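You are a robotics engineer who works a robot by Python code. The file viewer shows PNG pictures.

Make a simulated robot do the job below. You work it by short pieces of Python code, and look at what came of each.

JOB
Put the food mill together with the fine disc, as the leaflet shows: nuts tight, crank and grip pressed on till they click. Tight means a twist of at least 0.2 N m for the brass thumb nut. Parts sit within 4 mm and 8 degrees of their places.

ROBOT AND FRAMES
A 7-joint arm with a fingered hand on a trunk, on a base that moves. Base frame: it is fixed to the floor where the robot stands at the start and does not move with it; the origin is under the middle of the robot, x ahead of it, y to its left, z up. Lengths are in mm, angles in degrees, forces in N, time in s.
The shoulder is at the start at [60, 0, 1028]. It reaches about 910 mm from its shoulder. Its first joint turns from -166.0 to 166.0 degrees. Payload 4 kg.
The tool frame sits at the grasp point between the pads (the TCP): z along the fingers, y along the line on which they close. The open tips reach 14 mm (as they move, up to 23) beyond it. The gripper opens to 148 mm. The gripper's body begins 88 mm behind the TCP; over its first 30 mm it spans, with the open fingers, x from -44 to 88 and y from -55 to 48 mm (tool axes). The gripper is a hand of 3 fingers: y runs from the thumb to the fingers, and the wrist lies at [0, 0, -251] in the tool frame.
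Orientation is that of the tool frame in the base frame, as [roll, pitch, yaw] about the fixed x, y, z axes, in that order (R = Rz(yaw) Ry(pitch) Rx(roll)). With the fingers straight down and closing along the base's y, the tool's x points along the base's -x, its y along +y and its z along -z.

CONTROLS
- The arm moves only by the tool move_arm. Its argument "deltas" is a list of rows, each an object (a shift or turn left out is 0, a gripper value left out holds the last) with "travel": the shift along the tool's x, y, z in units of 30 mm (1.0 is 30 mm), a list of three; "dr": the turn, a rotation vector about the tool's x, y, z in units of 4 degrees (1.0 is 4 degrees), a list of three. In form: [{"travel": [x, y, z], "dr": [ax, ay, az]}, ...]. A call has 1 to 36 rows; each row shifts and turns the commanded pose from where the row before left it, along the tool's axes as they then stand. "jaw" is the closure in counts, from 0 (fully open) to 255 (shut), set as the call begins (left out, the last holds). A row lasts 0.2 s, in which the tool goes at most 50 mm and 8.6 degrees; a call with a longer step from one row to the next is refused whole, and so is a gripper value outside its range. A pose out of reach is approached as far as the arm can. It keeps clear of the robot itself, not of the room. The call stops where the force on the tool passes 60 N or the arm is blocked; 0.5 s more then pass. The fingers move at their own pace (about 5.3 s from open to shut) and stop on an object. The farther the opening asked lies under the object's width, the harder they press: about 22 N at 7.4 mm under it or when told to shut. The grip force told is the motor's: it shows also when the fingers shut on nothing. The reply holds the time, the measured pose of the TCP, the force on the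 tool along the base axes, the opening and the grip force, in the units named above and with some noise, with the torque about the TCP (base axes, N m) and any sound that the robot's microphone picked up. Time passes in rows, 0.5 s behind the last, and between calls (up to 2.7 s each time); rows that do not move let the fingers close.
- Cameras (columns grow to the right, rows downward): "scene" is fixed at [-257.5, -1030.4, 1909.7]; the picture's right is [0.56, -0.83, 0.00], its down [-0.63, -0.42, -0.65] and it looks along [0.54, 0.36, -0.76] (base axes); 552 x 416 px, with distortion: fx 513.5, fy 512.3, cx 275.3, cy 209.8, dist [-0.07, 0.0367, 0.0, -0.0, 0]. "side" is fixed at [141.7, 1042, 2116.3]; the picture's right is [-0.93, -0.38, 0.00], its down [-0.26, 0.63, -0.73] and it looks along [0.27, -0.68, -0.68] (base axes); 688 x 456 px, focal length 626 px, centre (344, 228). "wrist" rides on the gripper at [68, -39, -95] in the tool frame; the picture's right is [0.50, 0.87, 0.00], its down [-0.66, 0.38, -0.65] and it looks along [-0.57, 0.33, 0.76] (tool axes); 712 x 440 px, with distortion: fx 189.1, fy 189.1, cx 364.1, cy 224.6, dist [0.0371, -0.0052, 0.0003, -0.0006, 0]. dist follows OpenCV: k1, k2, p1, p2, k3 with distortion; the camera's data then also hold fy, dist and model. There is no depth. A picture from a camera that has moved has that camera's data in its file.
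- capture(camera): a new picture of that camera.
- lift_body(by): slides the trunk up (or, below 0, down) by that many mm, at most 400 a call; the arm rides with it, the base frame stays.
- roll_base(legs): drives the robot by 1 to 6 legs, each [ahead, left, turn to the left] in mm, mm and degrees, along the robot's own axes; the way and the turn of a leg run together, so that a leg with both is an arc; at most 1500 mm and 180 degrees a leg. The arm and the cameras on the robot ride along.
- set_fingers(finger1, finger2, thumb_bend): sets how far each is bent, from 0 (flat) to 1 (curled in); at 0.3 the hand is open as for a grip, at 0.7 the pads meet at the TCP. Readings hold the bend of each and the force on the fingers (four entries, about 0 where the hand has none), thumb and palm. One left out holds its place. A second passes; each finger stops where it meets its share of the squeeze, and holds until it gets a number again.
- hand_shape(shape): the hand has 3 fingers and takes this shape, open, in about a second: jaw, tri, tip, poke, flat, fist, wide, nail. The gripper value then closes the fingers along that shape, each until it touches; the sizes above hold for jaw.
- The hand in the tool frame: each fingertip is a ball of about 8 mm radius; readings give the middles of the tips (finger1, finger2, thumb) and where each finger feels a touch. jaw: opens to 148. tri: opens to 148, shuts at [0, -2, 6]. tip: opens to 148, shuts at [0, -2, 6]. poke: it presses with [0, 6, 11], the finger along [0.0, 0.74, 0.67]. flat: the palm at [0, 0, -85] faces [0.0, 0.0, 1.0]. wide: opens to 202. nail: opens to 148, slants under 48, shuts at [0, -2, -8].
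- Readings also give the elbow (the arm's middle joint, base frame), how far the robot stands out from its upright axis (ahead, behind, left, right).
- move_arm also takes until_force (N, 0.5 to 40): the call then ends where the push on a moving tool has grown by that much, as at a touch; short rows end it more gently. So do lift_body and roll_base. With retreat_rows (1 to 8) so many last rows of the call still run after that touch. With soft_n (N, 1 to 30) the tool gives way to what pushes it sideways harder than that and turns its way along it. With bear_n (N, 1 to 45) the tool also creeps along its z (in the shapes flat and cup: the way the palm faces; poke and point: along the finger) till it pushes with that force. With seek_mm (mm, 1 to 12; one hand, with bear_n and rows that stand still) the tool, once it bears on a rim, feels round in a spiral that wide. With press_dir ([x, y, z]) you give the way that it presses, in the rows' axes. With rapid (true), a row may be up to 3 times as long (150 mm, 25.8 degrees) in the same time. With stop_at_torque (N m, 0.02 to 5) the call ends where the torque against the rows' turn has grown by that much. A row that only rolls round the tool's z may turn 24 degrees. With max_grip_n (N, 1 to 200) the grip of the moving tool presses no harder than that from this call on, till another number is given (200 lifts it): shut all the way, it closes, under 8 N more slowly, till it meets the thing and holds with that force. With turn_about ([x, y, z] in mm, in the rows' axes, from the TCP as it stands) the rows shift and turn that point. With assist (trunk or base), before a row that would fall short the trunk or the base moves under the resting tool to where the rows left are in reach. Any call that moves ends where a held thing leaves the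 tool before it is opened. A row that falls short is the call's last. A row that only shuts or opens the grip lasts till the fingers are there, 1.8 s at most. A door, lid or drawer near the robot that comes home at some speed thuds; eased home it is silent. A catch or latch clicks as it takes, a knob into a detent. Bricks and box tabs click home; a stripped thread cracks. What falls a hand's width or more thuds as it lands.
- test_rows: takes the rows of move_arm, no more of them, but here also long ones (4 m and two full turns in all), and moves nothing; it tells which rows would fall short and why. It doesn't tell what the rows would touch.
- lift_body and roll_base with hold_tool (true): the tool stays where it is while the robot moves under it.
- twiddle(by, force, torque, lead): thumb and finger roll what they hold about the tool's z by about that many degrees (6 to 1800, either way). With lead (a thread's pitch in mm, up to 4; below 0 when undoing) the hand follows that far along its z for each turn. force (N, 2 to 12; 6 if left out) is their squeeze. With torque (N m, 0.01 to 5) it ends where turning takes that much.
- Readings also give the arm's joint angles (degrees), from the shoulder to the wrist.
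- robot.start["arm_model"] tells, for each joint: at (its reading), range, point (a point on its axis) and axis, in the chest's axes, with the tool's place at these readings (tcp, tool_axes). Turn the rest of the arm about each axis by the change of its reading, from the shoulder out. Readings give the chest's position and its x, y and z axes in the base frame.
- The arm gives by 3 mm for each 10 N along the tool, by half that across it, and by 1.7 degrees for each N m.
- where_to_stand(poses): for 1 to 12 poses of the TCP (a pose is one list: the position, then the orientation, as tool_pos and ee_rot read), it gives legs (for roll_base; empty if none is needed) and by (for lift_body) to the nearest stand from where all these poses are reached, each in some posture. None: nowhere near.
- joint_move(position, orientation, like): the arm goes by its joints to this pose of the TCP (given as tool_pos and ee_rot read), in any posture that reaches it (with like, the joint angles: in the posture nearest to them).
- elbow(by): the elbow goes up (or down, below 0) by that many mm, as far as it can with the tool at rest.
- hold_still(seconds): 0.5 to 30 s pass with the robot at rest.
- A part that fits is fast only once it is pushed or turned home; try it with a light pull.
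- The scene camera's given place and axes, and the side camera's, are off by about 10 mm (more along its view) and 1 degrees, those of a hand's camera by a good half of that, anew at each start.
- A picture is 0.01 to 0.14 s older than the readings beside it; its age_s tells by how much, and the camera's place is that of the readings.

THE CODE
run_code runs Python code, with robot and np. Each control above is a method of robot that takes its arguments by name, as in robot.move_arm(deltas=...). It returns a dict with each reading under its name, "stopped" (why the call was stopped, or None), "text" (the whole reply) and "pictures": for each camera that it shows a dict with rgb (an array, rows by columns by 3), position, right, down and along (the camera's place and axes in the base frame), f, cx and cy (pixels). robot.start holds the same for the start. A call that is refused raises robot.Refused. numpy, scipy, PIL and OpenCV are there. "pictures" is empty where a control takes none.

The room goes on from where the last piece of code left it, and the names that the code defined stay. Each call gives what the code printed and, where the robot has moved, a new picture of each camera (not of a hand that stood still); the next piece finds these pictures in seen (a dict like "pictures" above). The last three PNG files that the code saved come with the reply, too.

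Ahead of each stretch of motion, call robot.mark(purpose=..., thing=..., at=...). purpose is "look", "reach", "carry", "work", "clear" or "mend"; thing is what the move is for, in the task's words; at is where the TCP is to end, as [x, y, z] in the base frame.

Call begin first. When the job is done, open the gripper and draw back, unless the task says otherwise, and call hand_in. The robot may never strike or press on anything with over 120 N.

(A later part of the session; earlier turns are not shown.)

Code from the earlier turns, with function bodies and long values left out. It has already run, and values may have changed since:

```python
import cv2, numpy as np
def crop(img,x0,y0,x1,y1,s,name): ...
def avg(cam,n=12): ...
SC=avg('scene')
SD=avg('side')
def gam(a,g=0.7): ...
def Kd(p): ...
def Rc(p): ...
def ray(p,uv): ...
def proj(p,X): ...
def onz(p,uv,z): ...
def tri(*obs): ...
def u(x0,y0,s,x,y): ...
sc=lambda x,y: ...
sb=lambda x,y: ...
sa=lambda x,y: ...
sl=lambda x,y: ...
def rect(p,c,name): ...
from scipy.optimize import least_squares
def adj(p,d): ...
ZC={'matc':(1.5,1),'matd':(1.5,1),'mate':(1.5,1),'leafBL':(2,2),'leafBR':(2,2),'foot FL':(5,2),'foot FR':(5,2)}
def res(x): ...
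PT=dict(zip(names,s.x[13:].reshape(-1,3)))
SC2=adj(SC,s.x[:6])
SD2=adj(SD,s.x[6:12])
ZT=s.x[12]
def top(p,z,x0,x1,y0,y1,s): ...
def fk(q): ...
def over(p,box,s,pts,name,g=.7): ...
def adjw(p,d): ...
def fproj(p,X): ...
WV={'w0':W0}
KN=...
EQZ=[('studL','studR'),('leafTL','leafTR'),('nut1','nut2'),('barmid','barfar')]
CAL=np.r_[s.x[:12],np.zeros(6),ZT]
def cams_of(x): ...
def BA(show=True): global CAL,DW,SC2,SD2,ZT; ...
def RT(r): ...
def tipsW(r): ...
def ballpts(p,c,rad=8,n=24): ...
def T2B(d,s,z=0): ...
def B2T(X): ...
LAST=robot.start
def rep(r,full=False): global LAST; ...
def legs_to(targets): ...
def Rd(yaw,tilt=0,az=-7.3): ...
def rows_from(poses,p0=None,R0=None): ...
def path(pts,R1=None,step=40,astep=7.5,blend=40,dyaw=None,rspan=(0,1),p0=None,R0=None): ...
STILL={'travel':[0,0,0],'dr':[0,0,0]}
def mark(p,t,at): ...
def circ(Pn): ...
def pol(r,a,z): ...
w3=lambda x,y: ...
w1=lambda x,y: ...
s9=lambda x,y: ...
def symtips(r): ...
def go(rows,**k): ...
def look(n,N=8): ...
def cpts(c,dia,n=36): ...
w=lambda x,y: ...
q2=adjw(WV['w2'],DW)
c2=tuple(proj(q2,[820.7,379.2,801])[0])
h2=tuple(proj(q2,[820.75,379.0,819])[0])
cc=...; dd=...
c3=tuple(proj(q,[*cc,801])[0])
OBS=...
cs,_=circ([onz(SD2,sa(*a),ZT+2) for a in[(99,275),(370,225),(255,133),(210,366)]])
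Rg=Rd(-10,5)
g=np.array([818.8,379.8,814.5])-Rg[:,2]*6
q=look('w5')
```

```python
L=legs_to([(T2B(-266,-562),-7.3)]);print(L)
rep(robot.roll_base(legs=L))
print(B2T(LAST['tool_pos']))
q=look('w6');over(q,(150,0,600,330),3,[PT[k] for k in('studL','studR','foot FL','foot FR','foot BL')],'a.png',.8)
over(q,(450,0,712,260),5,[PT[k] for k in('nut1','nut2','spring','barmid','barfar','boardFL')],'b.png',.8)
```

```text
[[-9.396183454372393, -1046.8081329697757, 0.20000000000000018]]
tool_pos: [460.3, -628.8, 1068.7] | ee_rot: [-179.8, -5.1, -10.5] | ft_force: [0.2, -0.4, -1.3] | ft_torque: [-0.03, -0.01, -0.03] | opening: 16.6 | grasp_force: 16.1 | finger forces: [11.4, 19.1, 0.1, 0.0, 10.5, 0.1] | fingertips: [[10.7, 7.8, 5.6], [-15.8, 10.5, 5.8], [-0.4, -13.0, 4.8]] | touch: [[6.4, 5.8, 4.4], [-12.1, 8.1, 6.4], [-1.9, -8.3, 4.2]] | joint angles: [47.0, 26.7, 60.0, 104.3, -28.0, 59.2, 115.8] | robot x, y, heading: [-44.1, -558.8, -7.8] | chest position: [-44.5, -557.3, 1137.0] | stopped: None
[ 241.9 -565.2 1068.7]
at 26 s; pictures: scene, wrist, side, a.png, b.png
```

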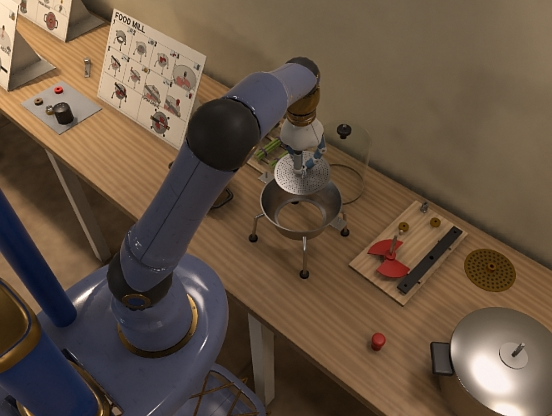

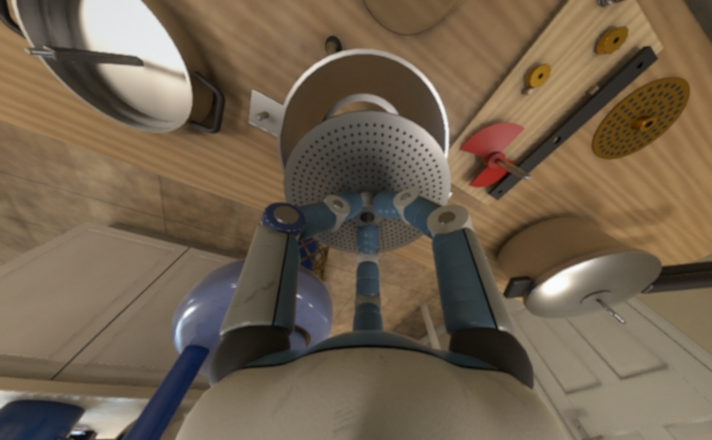

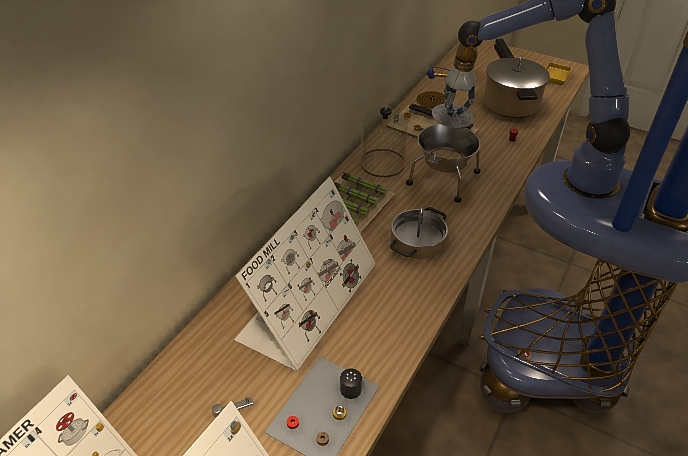

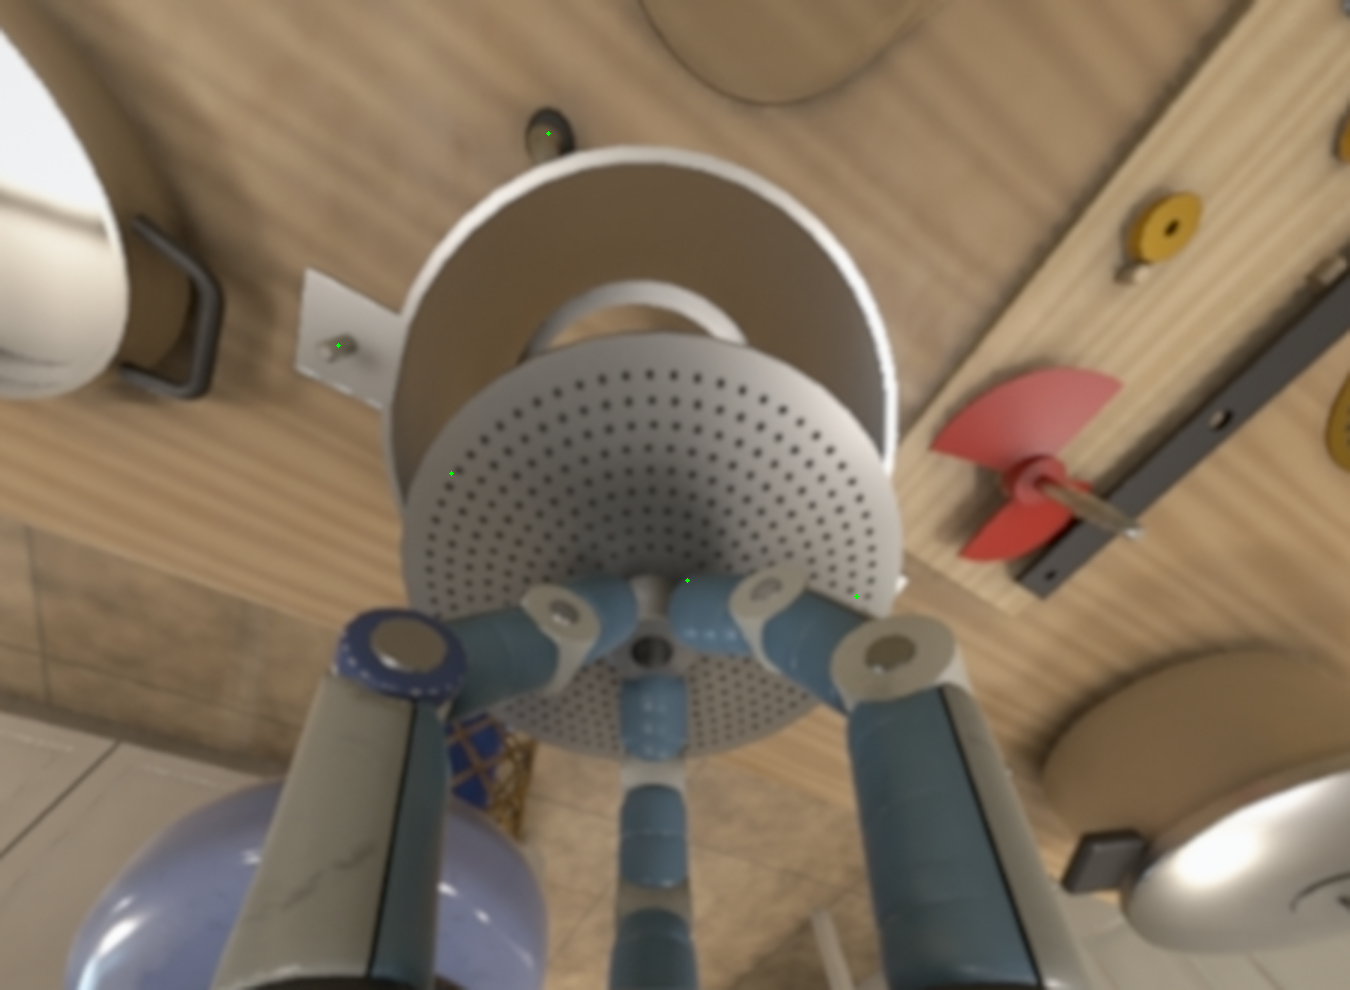

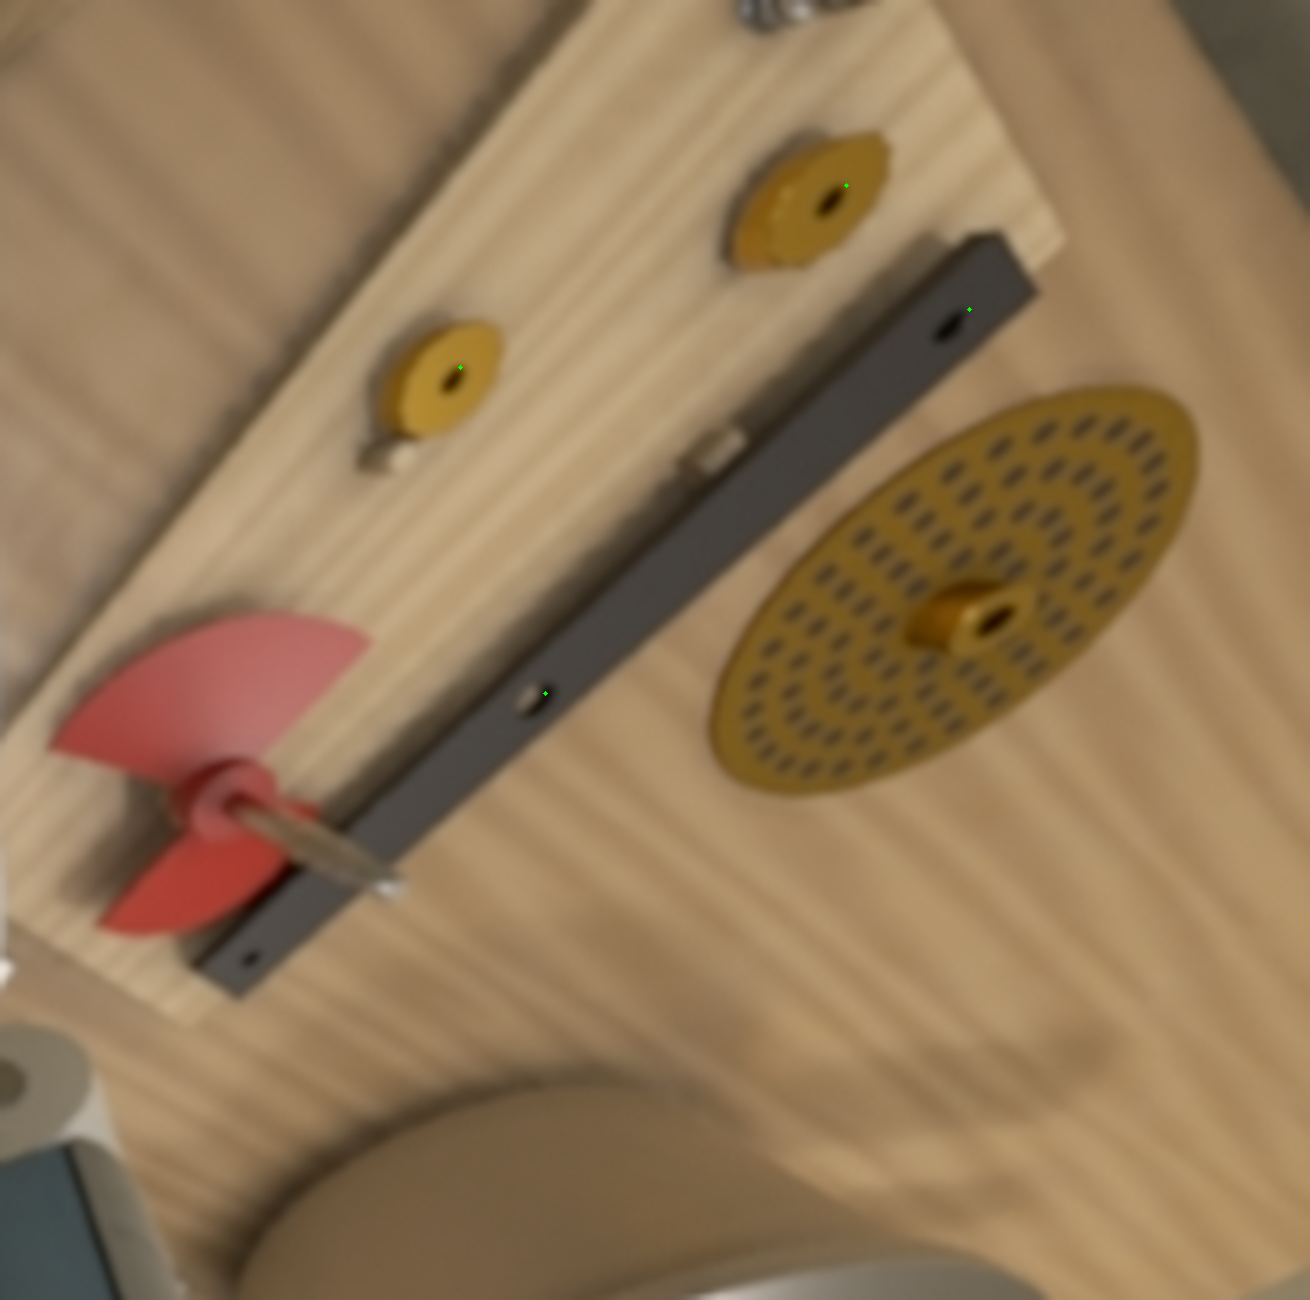

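```python
from scipy.sparse import lil_matrix
VE={}
TOOLOBS=[]
for o in list(OBS):
    if o[0][:3] in('f1_','f2_','th_') and o[1][0]=='w':
        TOOLOBS.append((o[1],KN[o[0]][0].copy(),o[2],1.2));OBS.remove(o)
for k in('f2_2','th_2','tip0'):KN[k]=(KN[k][0],np.ones(3)*1.2)
def BA(show=()):
    global CAL,SC2,SD2,ZT,DW
    names=sorted({o[0] for o in OBS});c=cams_of(CAL);vs=sorted({o[1] for o in OBS if o[1] in WV})
    for k in names:
        if k not in PT: PT[k]=KN[k][0].astype(float) if k in KN else tri(*[(c[o[1]],o[2]) for o in OBS if o[0]==k])[0]
    nV=len(vs)*6
    def res(x):
        c={'scene':adj(SC,x[:6]),'side':adj(SD,x[6:12])};c0={}
        for i,k in enumerate(vs): c0[k]=adjw(WV[k],x[12:18]);c[k]=adj(c0[k],x[19+6*i:25+6*i])
        zt=x[18];X=dict(zip(names,x[19+nV:].reshape(-1,3)));r=[]
        for k,cn,uv,s in OBS: r+=list((fproj(c[cn],X[k])-uv)/s)
        for cn,Xk,uv,s in TOOLOBS: r+=list((fproj(c0[cn] if cn in c0 else adjw(WV[cn],x[12:18]),Xk)-uv)/s)
        r+=list(x[:18]/np.array([9,9,9,.7,.7,.7]*2+[4,4,9,.4,.4,.4]));r+=list(x[19:19+nV]/np.tile([1,1,1,.12,.12,.12],len(vs)))
        for k,(dz,s) in ZC.items(): r.append((X[k][2]-zt-dz)/s)
        for k,(v,s) in KN.items():
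            if k in X: r+=list((X[k]-v)/s)
        for a,b in EQZ: r.append((X[a][2]-X[b][2])*3)
        for a,b in EQXY: r+=list((X[a][:2]-X[b][:2])*3)
        return np.array(r)
    s=least_squares(res,np.r_[CAL,np.ravel([VE.get(k,np.zeros(6)) for k in vs]),np.ravel([PT[k] for k in names])],loss='soft_l1',f_scale=2,x_scale='jac',max_nfev=12)
    CAL=s.x[:19];PT.update(zip(names,s.x[19+nV:].reshape(-1,3)));VE.update(zip(vs,s.x[19:19+nV].reshape(-1,6)))
    SC2=adj(SC,CAL[:6]);SD2=adj(SD,CAL[6:12]);ZT=CAL[18];DW=CAL[12:18]
    print('cost',round(s.cost,1),np.round(CAL,2).tolist())
    for i,o in enumerate(OBS):
        e=s.fun[2*i:2*i+2]
        if np.hypot(*e)>2.2: print('  big',o[0],o[1],e*o[3])
    for k in show: print(k,PT[k],B2T(PT[k])) if k in PT else print(k,np.round(VE[k],2).tolist())
EQXY=[]
def cam(n): return adj(adjw(WV[n],DW),VE.get(n,np.zeros(6)))
wa=lambda x,y:u(150,0,3,x,y);wb=lambda x,y:u(450,0,5,x,y);s9b=lambda x,y:u(340,190,9,x,y)
OBS+=[('foot BL','w6',wa(549,136),1),('studL','w6',wa(346,343),.8),('nut1','w6',wb(453,380),.5),('nut2','w6',wb(830,202),.5),('barfar','w6',wb(949,326),.5),('barmid','w6',wb(536,699),.5),('barnear','w6',wb(251,959),.5),('barnear','scene',s9b(591,856),.4),('brassdisc','w6',wb(994,620),.5),('bladehub','w6',wb(233,801),.7),('bladehub','scene',s9b(456,577),.6),('redwasher','w3',u(260,230,8,317,895),.5)]
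EQZ.append(('barnear','barmid'))
BA(('studL','studR','nut1','nut2','barfar','barmid','barnear','bladehub','spring','w6'))
def fitcirc(q,uvs,dia,c0,level=False):
    rs=[ray(q,a) for a in uvs]
    def f(x):
        n=np.array([0,0,1.]) if level else np.array([x[3],x[4],1]);out=[]
        for o,v in rs: P_=o+v*((x[:3]-o)@n)/(v@n);out.append(np.linalg.norm(P_-x[:3])-dia/2)
        return out
    s=least_squares(f,np.r_[c0,0,0]);return s.x[:3],np.degrees(s.x[3:]),np.std(s.fun)
q=cam('w6')
print('disc',fitcirc(q,[wa(*a) for a in[(660,331),(540,355),(450,425),(404,520),(412,600),(520,728),(600,757),(720,752),(800,715),(897,590),(897,510),(850,415),(760,347)]],129,[460,-629,1050]))
print('disc w4',fitcirc(cam('w4'),[u(230,60,4,*a) for a in[(548,187),(390,224),(268,315),(198,495),(360,765),(480,800),(650,793),(760,735),(891,490),(820,308),(700,220)]],129,[819,379,803]))
rim=[wa(*a) for a in[(645,146),(520,178),(430,258),(390,360),(385,440),(780,188),(860,275),(897,400)]]
print('rim',circ([onz(q,a,PT['studL'][2]) for a in rim]),circ([onz(SC2,sc(*a),PT['studL'][2]) for a in[(121,400),(285,280),(450,405),(285,530)]]))
for z in(872,877,882):print('hole',z,circ([onz(SC2,sc(*a),z) for a in[(193,470),(280,406),(371,470),(215,428),(345,428)]]),[np.linalg.norm((onz(q,wa(*a),z)-(PT['studL']+PT['studR'])/2)[:2]).round(1) for a in[(640,281),(560,310),(720,312),(640,304)]])
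```

```text
cost 33.6 [5.12, 5.42, -15.16, -0.59, 1.04, -0.67, 3.34, -2.38, -9.7, -0.36, 0.25, 0.18, -1.58, 2.54, -11.52, -0.25, -0.45, -0.02, 800.85]
studL [ 472.9 -518.7  951.1] [ 240.4 -454.4  951.1]
studR [ 443.3 -739.4  950.9] [ 239.  -677.1  950.9]
nut1 [ 621.6 -851.7  827.1] [ 430.2 -765.8  827.1]
nut2 [ 681.7 -916.5  827.1] [ 498.  -822.4  827.1]
barfar [ 673.8 -973.6  830.7] [ 497.4 -880.1  830.7]
barmid [ 564.2 -952.7  830.7] [ 386.1 -873.3  830.7]
barnear [ 454.3 -932.1  830.7] [ 274.5 -866.8  830.7]
bladehub [ 505.1 -864.7  847.1] [ 316.3 -793.5  847.1]
spring [ 709.7 -873.3  829. ] [ 520.3 -776.   829. ]
w6 [-0.12, -0.09, 0.27, -0.02, -0.01, 0.06]
disc (array([ 458.4, -629.7, 1043.8]), array([-5.1, -0. ]), np.float64(0.36450766470310203))
disc w4 (array([819.7, 380.5, 802.4]), array([-1. ,  0.6]), np.float64(0.43852063787000983))
rim (array([ 460.1, -630.2]), np.float64(196.78046439086467)) (array([ 457.3, -630. ]), np.float64(199.25085707969316))
hole 872 (array([ 461.6, -628.2]), np.float64(113.66245798328839)) [np.float64(65.3), np.float64(64.0), np.float64(66.6), np.float64(57.1)]
hole 877 (array([ 458.1, -630.2]), np.float64(113.1066738008908)) [np.float64(65.5), np.float64(64.1), np.float64(66.5), np.float64(57.4)]
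hole 882 (array([ 454.6, -632.1]), np.float64(112.55088961851513)) [np.float64(65.7), np.float64(64.1), np.float64(66.4), np.float64(57.7)]
at 26 s; pictures: none, as the robot has not moved
```

```python
BOWL=np.array([458.4,-629.6,877])
off=RT(LAST).T@(np.array([458.4,-629.7,1043.8])-LAST['tool_pos']);print(off)
Rp=Rd(-10.4,0.6);p=BOWL+[0,0,2]-Rp@off
go(path([p+[0,0,18]],Rp,step=35,rspan=(0,.6)))
q=look('w7',4);over(q,(150,0,600,330),3,np.vstack([cpts(BOWL,131),cpts(BOWL+[0,0,74],198)]),'a.png',.8)
print(p)
```

```text
[-3.9  1.3 24.6]
tool_pos: [460.9, -628.7, 921.2] | ee_rot: [-180.0, -0.8, -10.3] | ft_force: [0.3, -0.6, -0.6] | ft_torque: [0.05, -0.01, -0.01] | opening: 16.6 | grasp_force: 16.3 | finger forces: [11.5, 19.3, 0.0, 0.0, 10.6, 0.1] | fingertips: [[10.7, 7.8, 5.6], [-15.8, 10.5, 5.8], [-0.4, -13.0, 4.8]] | touch: [[6.8, 6.2, 4.5], [-11.5, 7.7, 6.0], [-1.4, -7.8, 6.2]] | joint angles: [34.5, 42.3, 45.1, 107.7, -40.9, 46.8, 125.0] | joints allow a turn about the tool's z of: [130.0, -320.0] | robot x, y, heading: [-44.1, -558.8, -7.8] | chest position: [-44.4, -557.3, 1137.2] | stopped: None
[ 462.2 -629.   903.7]
at 28 s; pictures: scene, wrist, side, a.png
```

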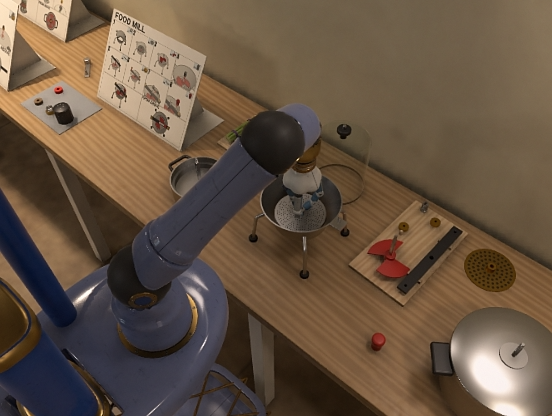

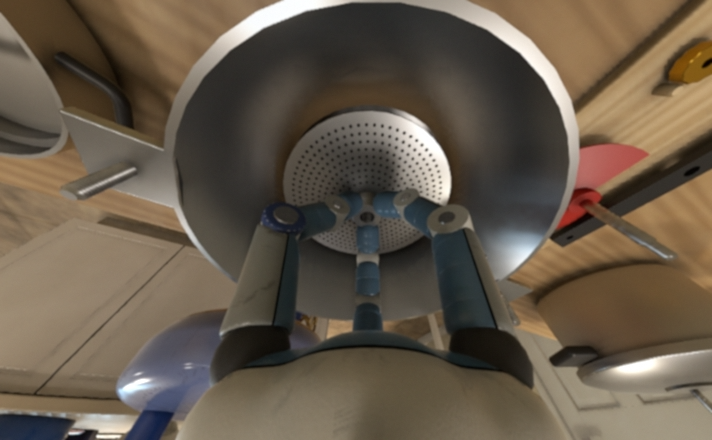

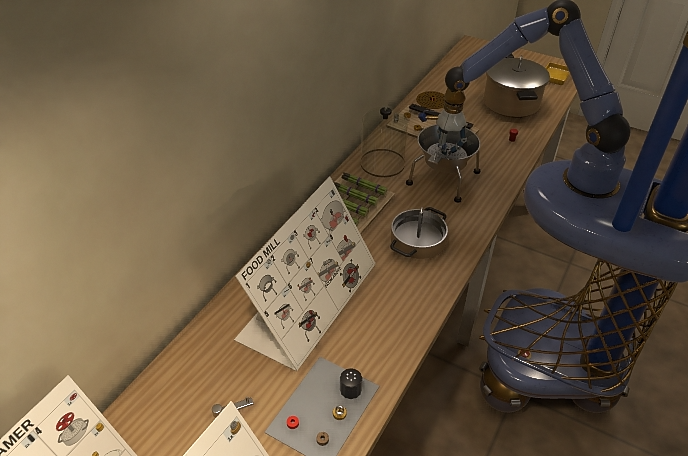

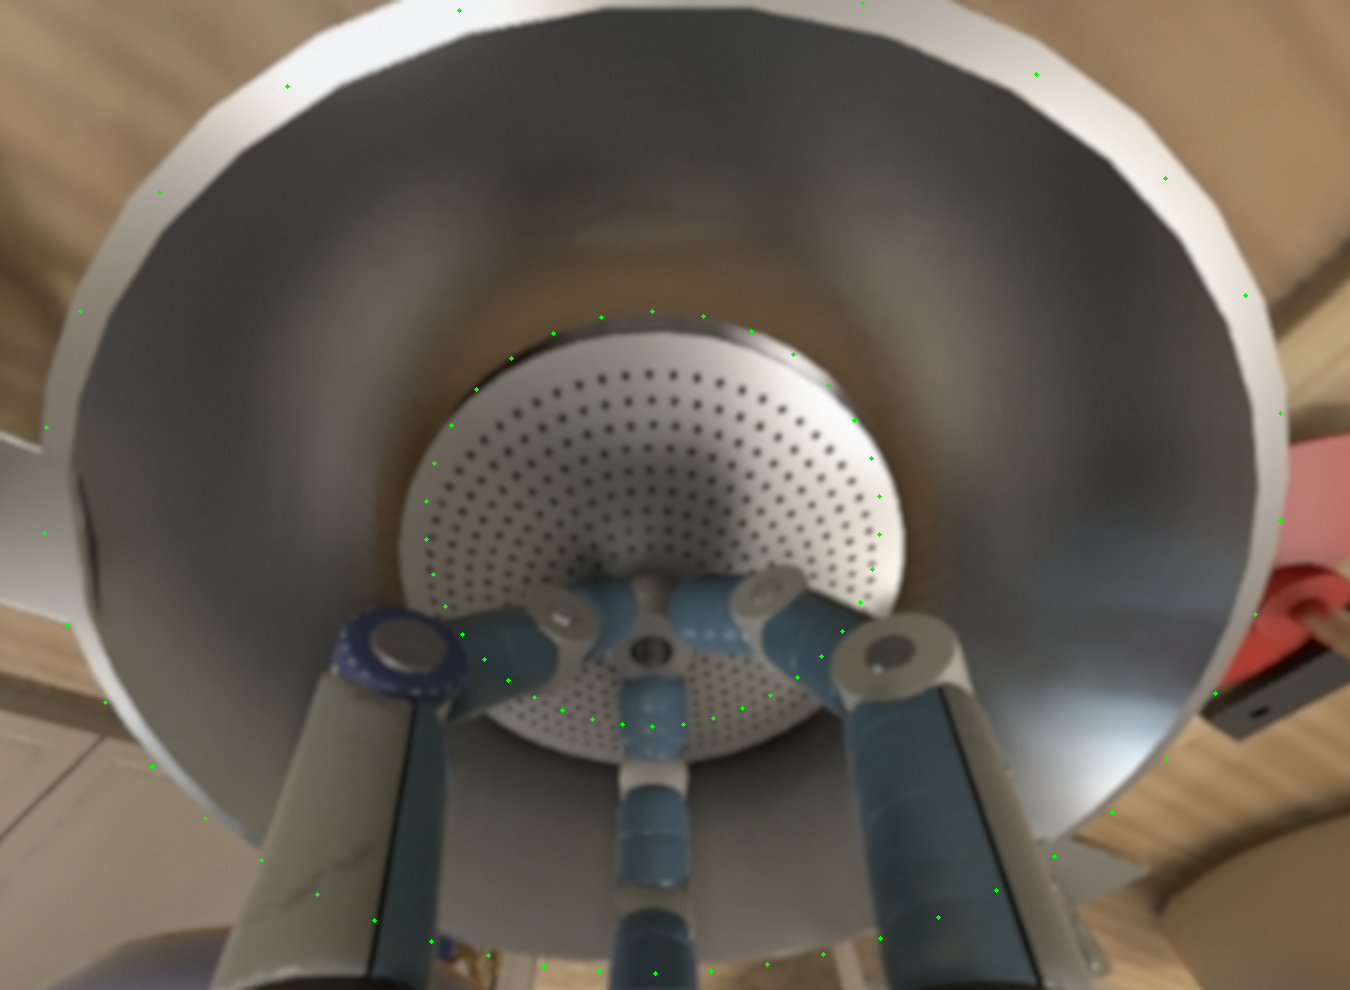

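```python
rimc=fitcirc(q,[wa(*a) for a in[(320,35),(210,108),(125,200),(70,305),(44,410),(110,700),(200,805),(255,845),(1037,40),(1140,115),(1218,205),(1266,305),(1289,410),(1262,590),(1200,700),(1100,810),(1060,838)]],198,[458,-630,951],True)
dc=fitcirc(q,[wa(*a) for a in[(660,331),(540,353),(450,422),(400,530),(410,605),(520,733),(600,761),(720,758),(800,725),(901,590),(902,510),(850,411),(760,346)]],129,[460,-629,900])
print(rimc,dc)
crop(gam(q['rgb']),30,80,210,240,6,'a.png');crop(gam(q['rgb']),540,130,712,290,6,'b.png')
def rel(v,n=None,step=10,Rw=None):
    v=np.array(v,float);n=n or max(1,int(np.ceil(np.linalg.norm(v)/step)));R=RT(LAST) if Rw is None else Rw
    return [{'travel':(R.T@v/n/30).tolist(),'dr':[0,0,0]} for i in range(n)]
dxy=np.clip((rimc[0]-dc[0])[:2],-3,3);print(dxy)
go(rel([*dxy,-8],2)+rel([0,0,-20],7),until_force=3)
q=look('w8',4)
```

```text
(array([ 460.6, -628.7,  949.4]), array([0., 0.]), np.float64(0.32366370884705914)) (array([ 459.6, -628.9,  899.3]), array([-1. ,  0.3]), np.float64(0.22835771416158443))
[1.  0.1]
tool_pos: [463.0, -626.5, 903.7] | ee_rot: [-180.0, -0.6, -10.3] | ft_force: [-0.2, -0.1, -1.2] | ft_torque: [0.01, 0.03, 0.01] | opening: 17.0 | grasp_force: 16.1 | finger forces: [12.2, 20.7, 0.1, 0.0, 10.8, 0.0] | fingertips: [[10.7, 7.8, 5.6], [-16.1, 9.3, 5.4], [-0.4, -13.0, 4.8]] | touch: [[6.0, 6.0, 4.7], [-12.2, 7.4, 5.8], [-1.5, -7.4, 5.2]] | joint angles: [33.7, 44.6, 44.3, 107.6, -43.6, 45.4, 127.0] | joints allow a turn about the tool's z of: [130.0, -320.0] | robot x, y, heading: [-44.1, -558.8, -7.8] | chest position: [-44.5, -557.3, 1136.9] | stopped in row 7: the force on the tool changed by as much as was asked; the commanded pose now lies on the row's line, as far along as the tool got | stopped: stopped in row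 7: the force on the tool changed by as much as was asked; the commanded pose now lies on the row's line, as far along as the tool got
at 30 s; pictures: scene, wrist, side, a.png, b.png
```

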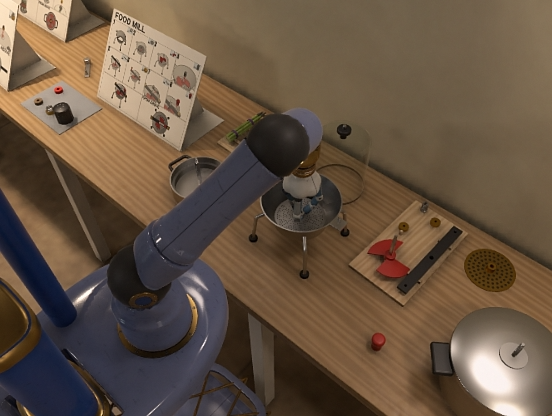

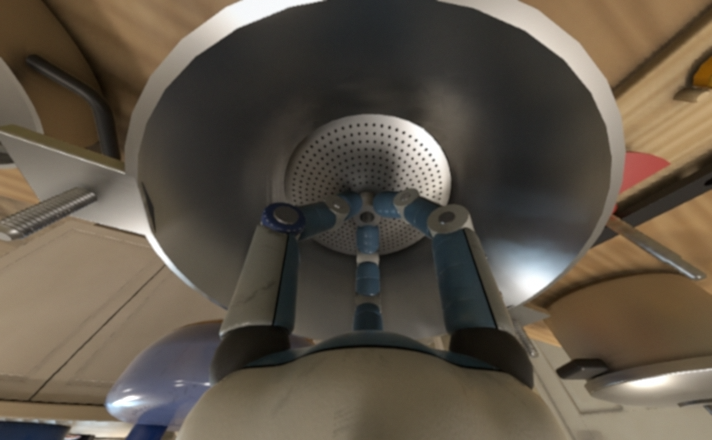

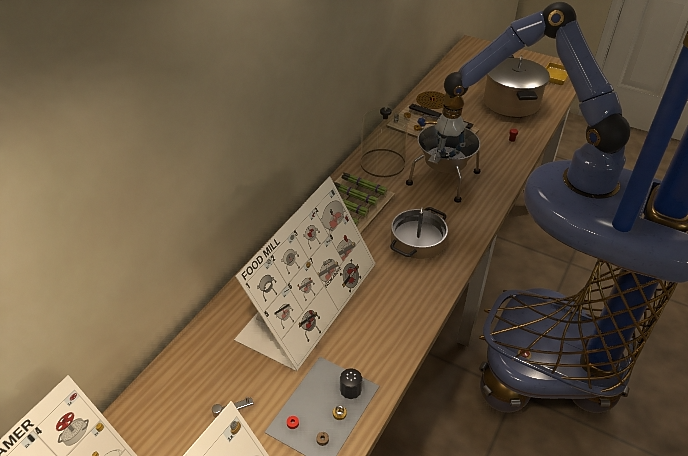

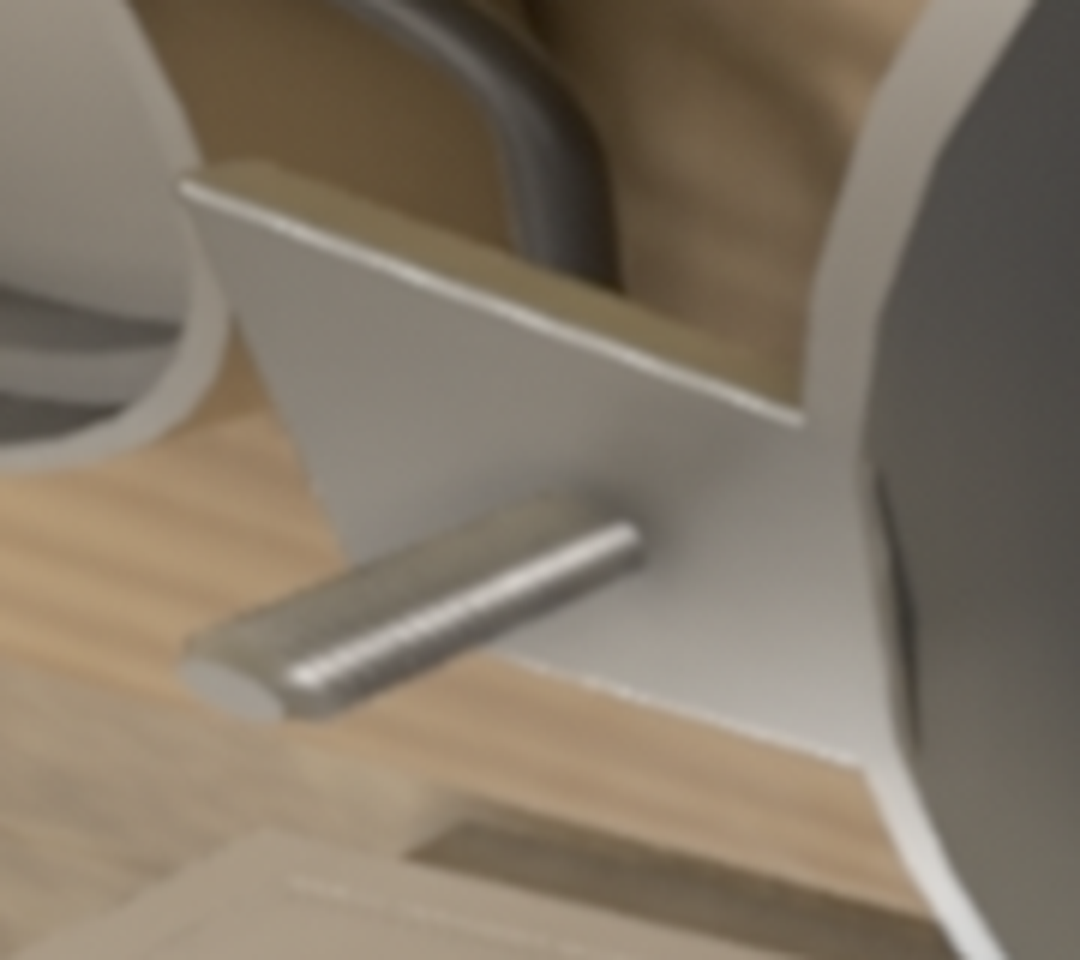

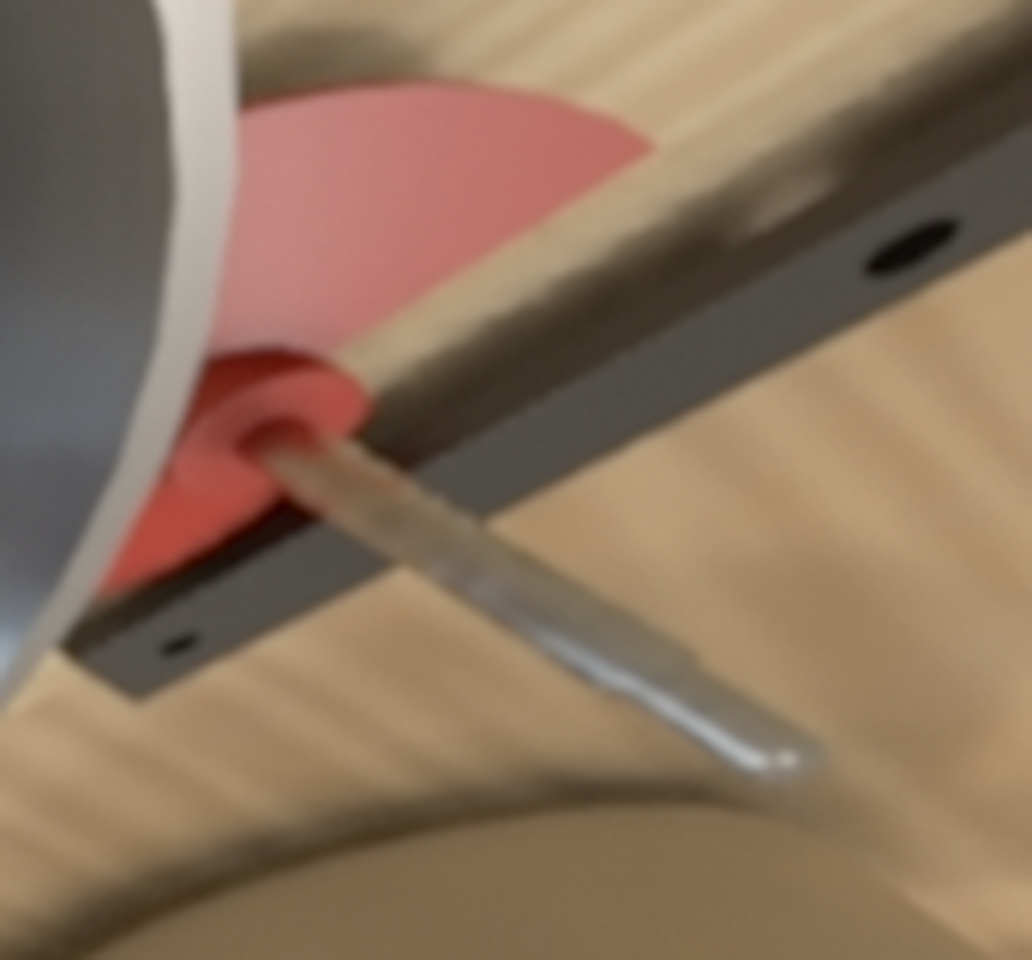

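```python
mark('clear','fine disc',[462,-629,1000])
rep(robot.move_arm(deltas=[STILL],jaw=185))
go(path([[462,-632,1000]],Rd(-10.4),step=35))
q=look('w9')
w7a=lambda x,y:u(30,80,6,x,y);w7b=lambda x,y:u(540,130,6,x,y)
OBS+=[('barmid','w7',w7b(911,248),.6),('barnear','w7',w7b(179,644),.5),('bladehub','w7',w7b(272,437),1),('shafttop','w7',w7b(793,765),1),('shafttop','w6',wb(394,886),1),('shafttop','side',sb(514,241),.6),('studL','w7',w7a(590,527),1.5),('studLtop','w7',w7a(235,690),1),('studLtop','w6',wa(322,353),1)]
EQXY+=[('studL','studLtop')]
BA(('studL','studLtop','studR','bladehub','shafttop','w7'))
for a in[(248,570),(570,470),(325,720),(630,715)]:
    d=onz(SC2,s9b(*a),832)-PT['bladehub'];print(np.degrees(np.arctan2(d[1],d[0])).round(),np.hypot(*d[:2]).round())
q=cam('w9');over(q,(130,0,610,300),3,[PT[k] for k in('studL','studLtop','studR','bladehub','shafttop')],'a.png',.8)
```

```text
tool_pos: [463.1, -626.5, 903.4] | ee_rot: [-180.0, -0.9, -10.5] | ft_force: [-0.3, -0.6, -0.8] | mean force: [-0.07, -0.07, -0.06] | ft_torque: [0.02, -0.04, 0.01] | opening: 41.4 | grasp_force: 0.0 | finger forces: [0.0, 0.0, 0.1, 0.0, 0.1, 0.0] | fingertips: [[24.6, 14.0, 5.7], [-24.9, 14.2, 6.6], [0.8, -27.6, 5.8]] | joint angles: [33.7, 44.6, 44.2, 107.6, -43.6, 45.4, 127.0] | joints allow a turn about the tool's z of: [130.0, -320.0] | robot x, y, heading: [-44.1, -558.8, -7.8] | chest position: [-44.5, -557.3, 1136.9] | stopped: None
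tool_pos: [461.1, -635.4, 999.9] | ee_rot: [-180.0, 0.3, -10.4] | ft_force: [0.2, 0.0, 0.1] | ft_torque: [-0.02, 0.01, -0.02] | opening: 41.4 | grasp_force: 0.0 | finger forces: [0.0, 0.1, 0.0, 0.0, 0.0, 0.1] | fingertips: [[24.7, 14.2, 6.5], [-24.9, 14.2, 6.6], [0.8, -27.6, 5.8]] | joint angles: [40.1, 35.9, 52.5, 103.3, -33.2, 58.0, 118.4] | joints allow a turn about the tool's z of: [130.0, -310.0] | robot x, y, heading: [-44.1, -558.8, -7.8] | chest position: [-44.5, -557.4, 1136.8] | stopped: None
cost 35.3 [5.35, 4.88, -15.04, -0.6, 1.04, -0.65, 2.46, -2.89, -9.72, -0.35, 0.23, 0.21, -1.59, 2.6, -11.51, -0.23, -0.45, -0.05, 800.59]
studL [ 473.6 -518.8  950.4] [ 241.1 -454.4  950.4]
studLtop [ 473.5 -518.8  970.6] [ 241.  -454.5  970.6]
studR [ 444.  -739.7  950.2] [ 239.8 -677.3  950.2]
bladehub [ 505.6 -865.   847.9] [ 316.8 -793.7  847.9]
shafttop [ 505.4 -863.8  924.8] [ 316.5 -792.6  924.8]
w7 [-0.59, 0.03, 0.4, 0.02, 0.03, 0.03]
110.0 55.0
-8.0 63.0
167.0 53.0
-95.0 58.0
at 32 s; pictures: scene, wrist, side, a.png
```

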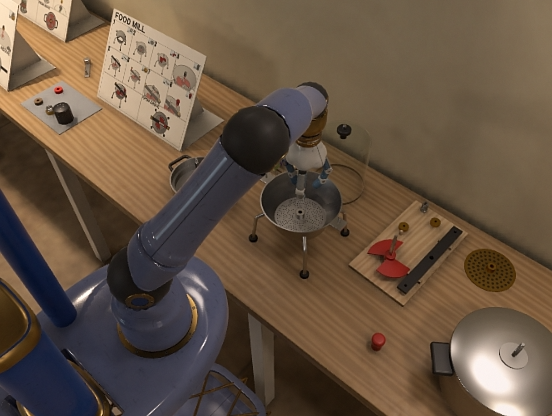

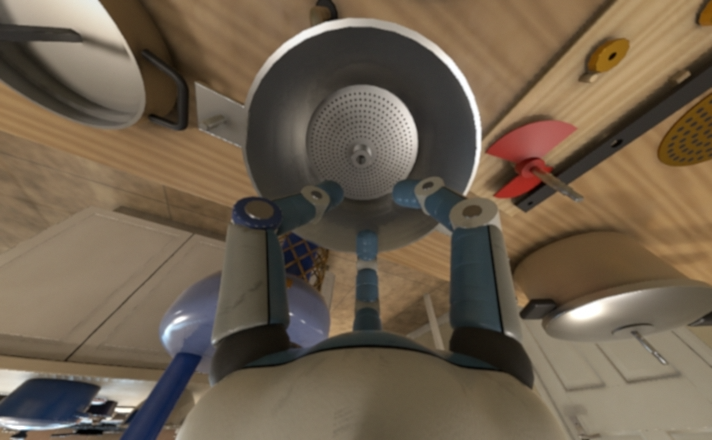

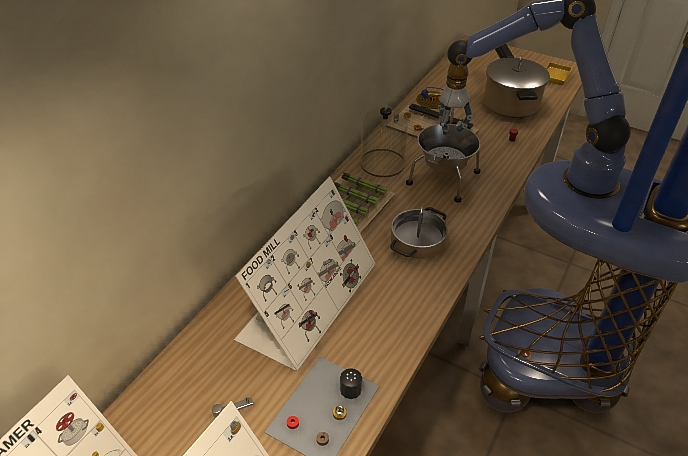

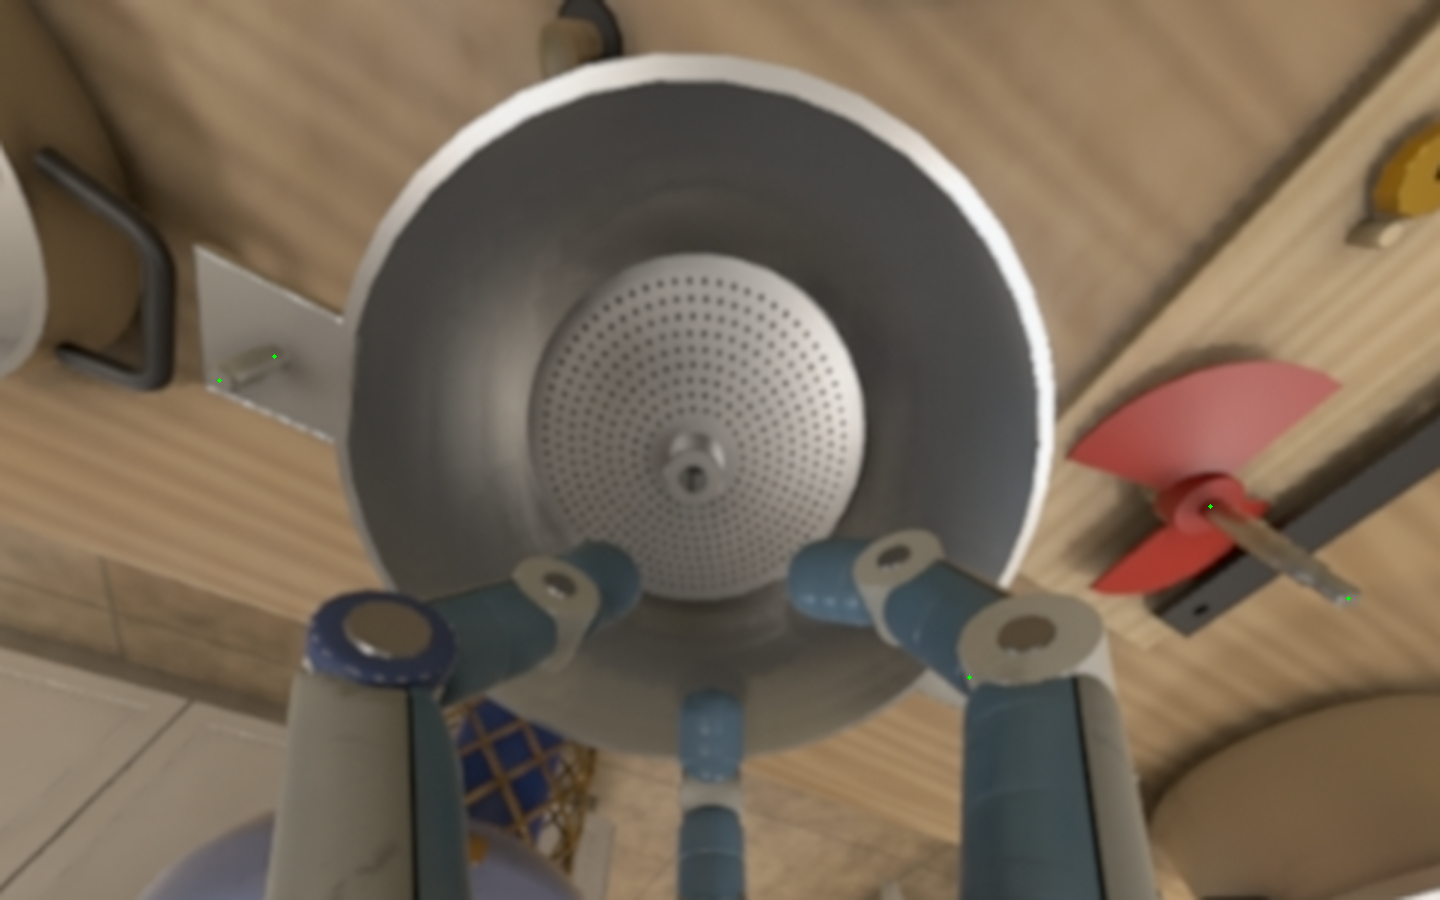

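```python
w9=lambda x,y:u(130,0,3,x,y)
print(fitcirc(q,[w9(*a) for a in[(690,52),(540,82),(440,150),(372,245),(337,430),(375,580),(600,745),(800,748),(900,695),(1020,570),(1055,400),(1020,245),(940,143),(825,80)]],198,[458,-630,951],True))
print(fitcirc(q,[w9(*a) for a in[(697,252),(600,284),(545,355),(529,430),(555,520),(660,597),(740,595),(835,522),(864,420),(845,345),(790,280)]],129,[460,-629,880]))
OBS+=[('bladehub','w9',w9(1210,506),.7),('shafttop','w9',w9(1351,597),.8),('barnear','w9',w9(1201,609),.5),('studL','w9',w9(274,357),.8),('dh','w9',w9(693,478),.5),('dh','w8',(367,216.5),1)]
mark('reach','blade',[505.5,-864.5,882])
Rb=Rd(-70);gb=np.array([505.5,-864.6,882])
go(path([[505.5,-864.6,1005],gb],Rb,step=35,blend=50,rspan=(0,.7)),jaw=195)
q=look('w10');over(q,(230,60,510,330),4,np.vstack([cpts(PT['bladehub'],24),PT['shafttop'],PT['bladehub']]),'a.png',.8)
crop(gam(q['rgb']),0,0,712,440,2,'b.png')
```

```text
(array([ 460.5, -629.8,  950.8]), array([0., 0.]), np.float64(1.033517839937624))
(array([ 460.1, -630.2,  880.5]), array([ 3.6, -2.7]), np.float64(0.13578190033075763))
tool_pos: [506.1, -862.0, 882.0] | ee_rot: [-180.0, 0.3, -69.8] | ft_force: [0.0, -0.3, -0.4] | ft_torque: [0.0, -0.02, 0.02] | opening: 35.7 | grasp_force: 0.1 | finger forces: [0.1, 0.0, 0.1, 0.0, 0.0, 0.0] | fingertips: [[22.1, 13.3, 6.5], [-21.9, 13.1, 5.9], [0.5, -25.2, 6.7]] | joint angles: [40.9, 59.1, 30.9, 72.7, -31.6, 56.6, 147.1] | joints allow a turn about the tool's z of: [70.0, -330.0] | robot x, y, heading: [-44.1, -558.8, -7.8] | chest position: [-45.5, -559.3, 1138.6] | stopped: None
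at 36 s; pictures: scene, wrist, side, a.png, b.png
```

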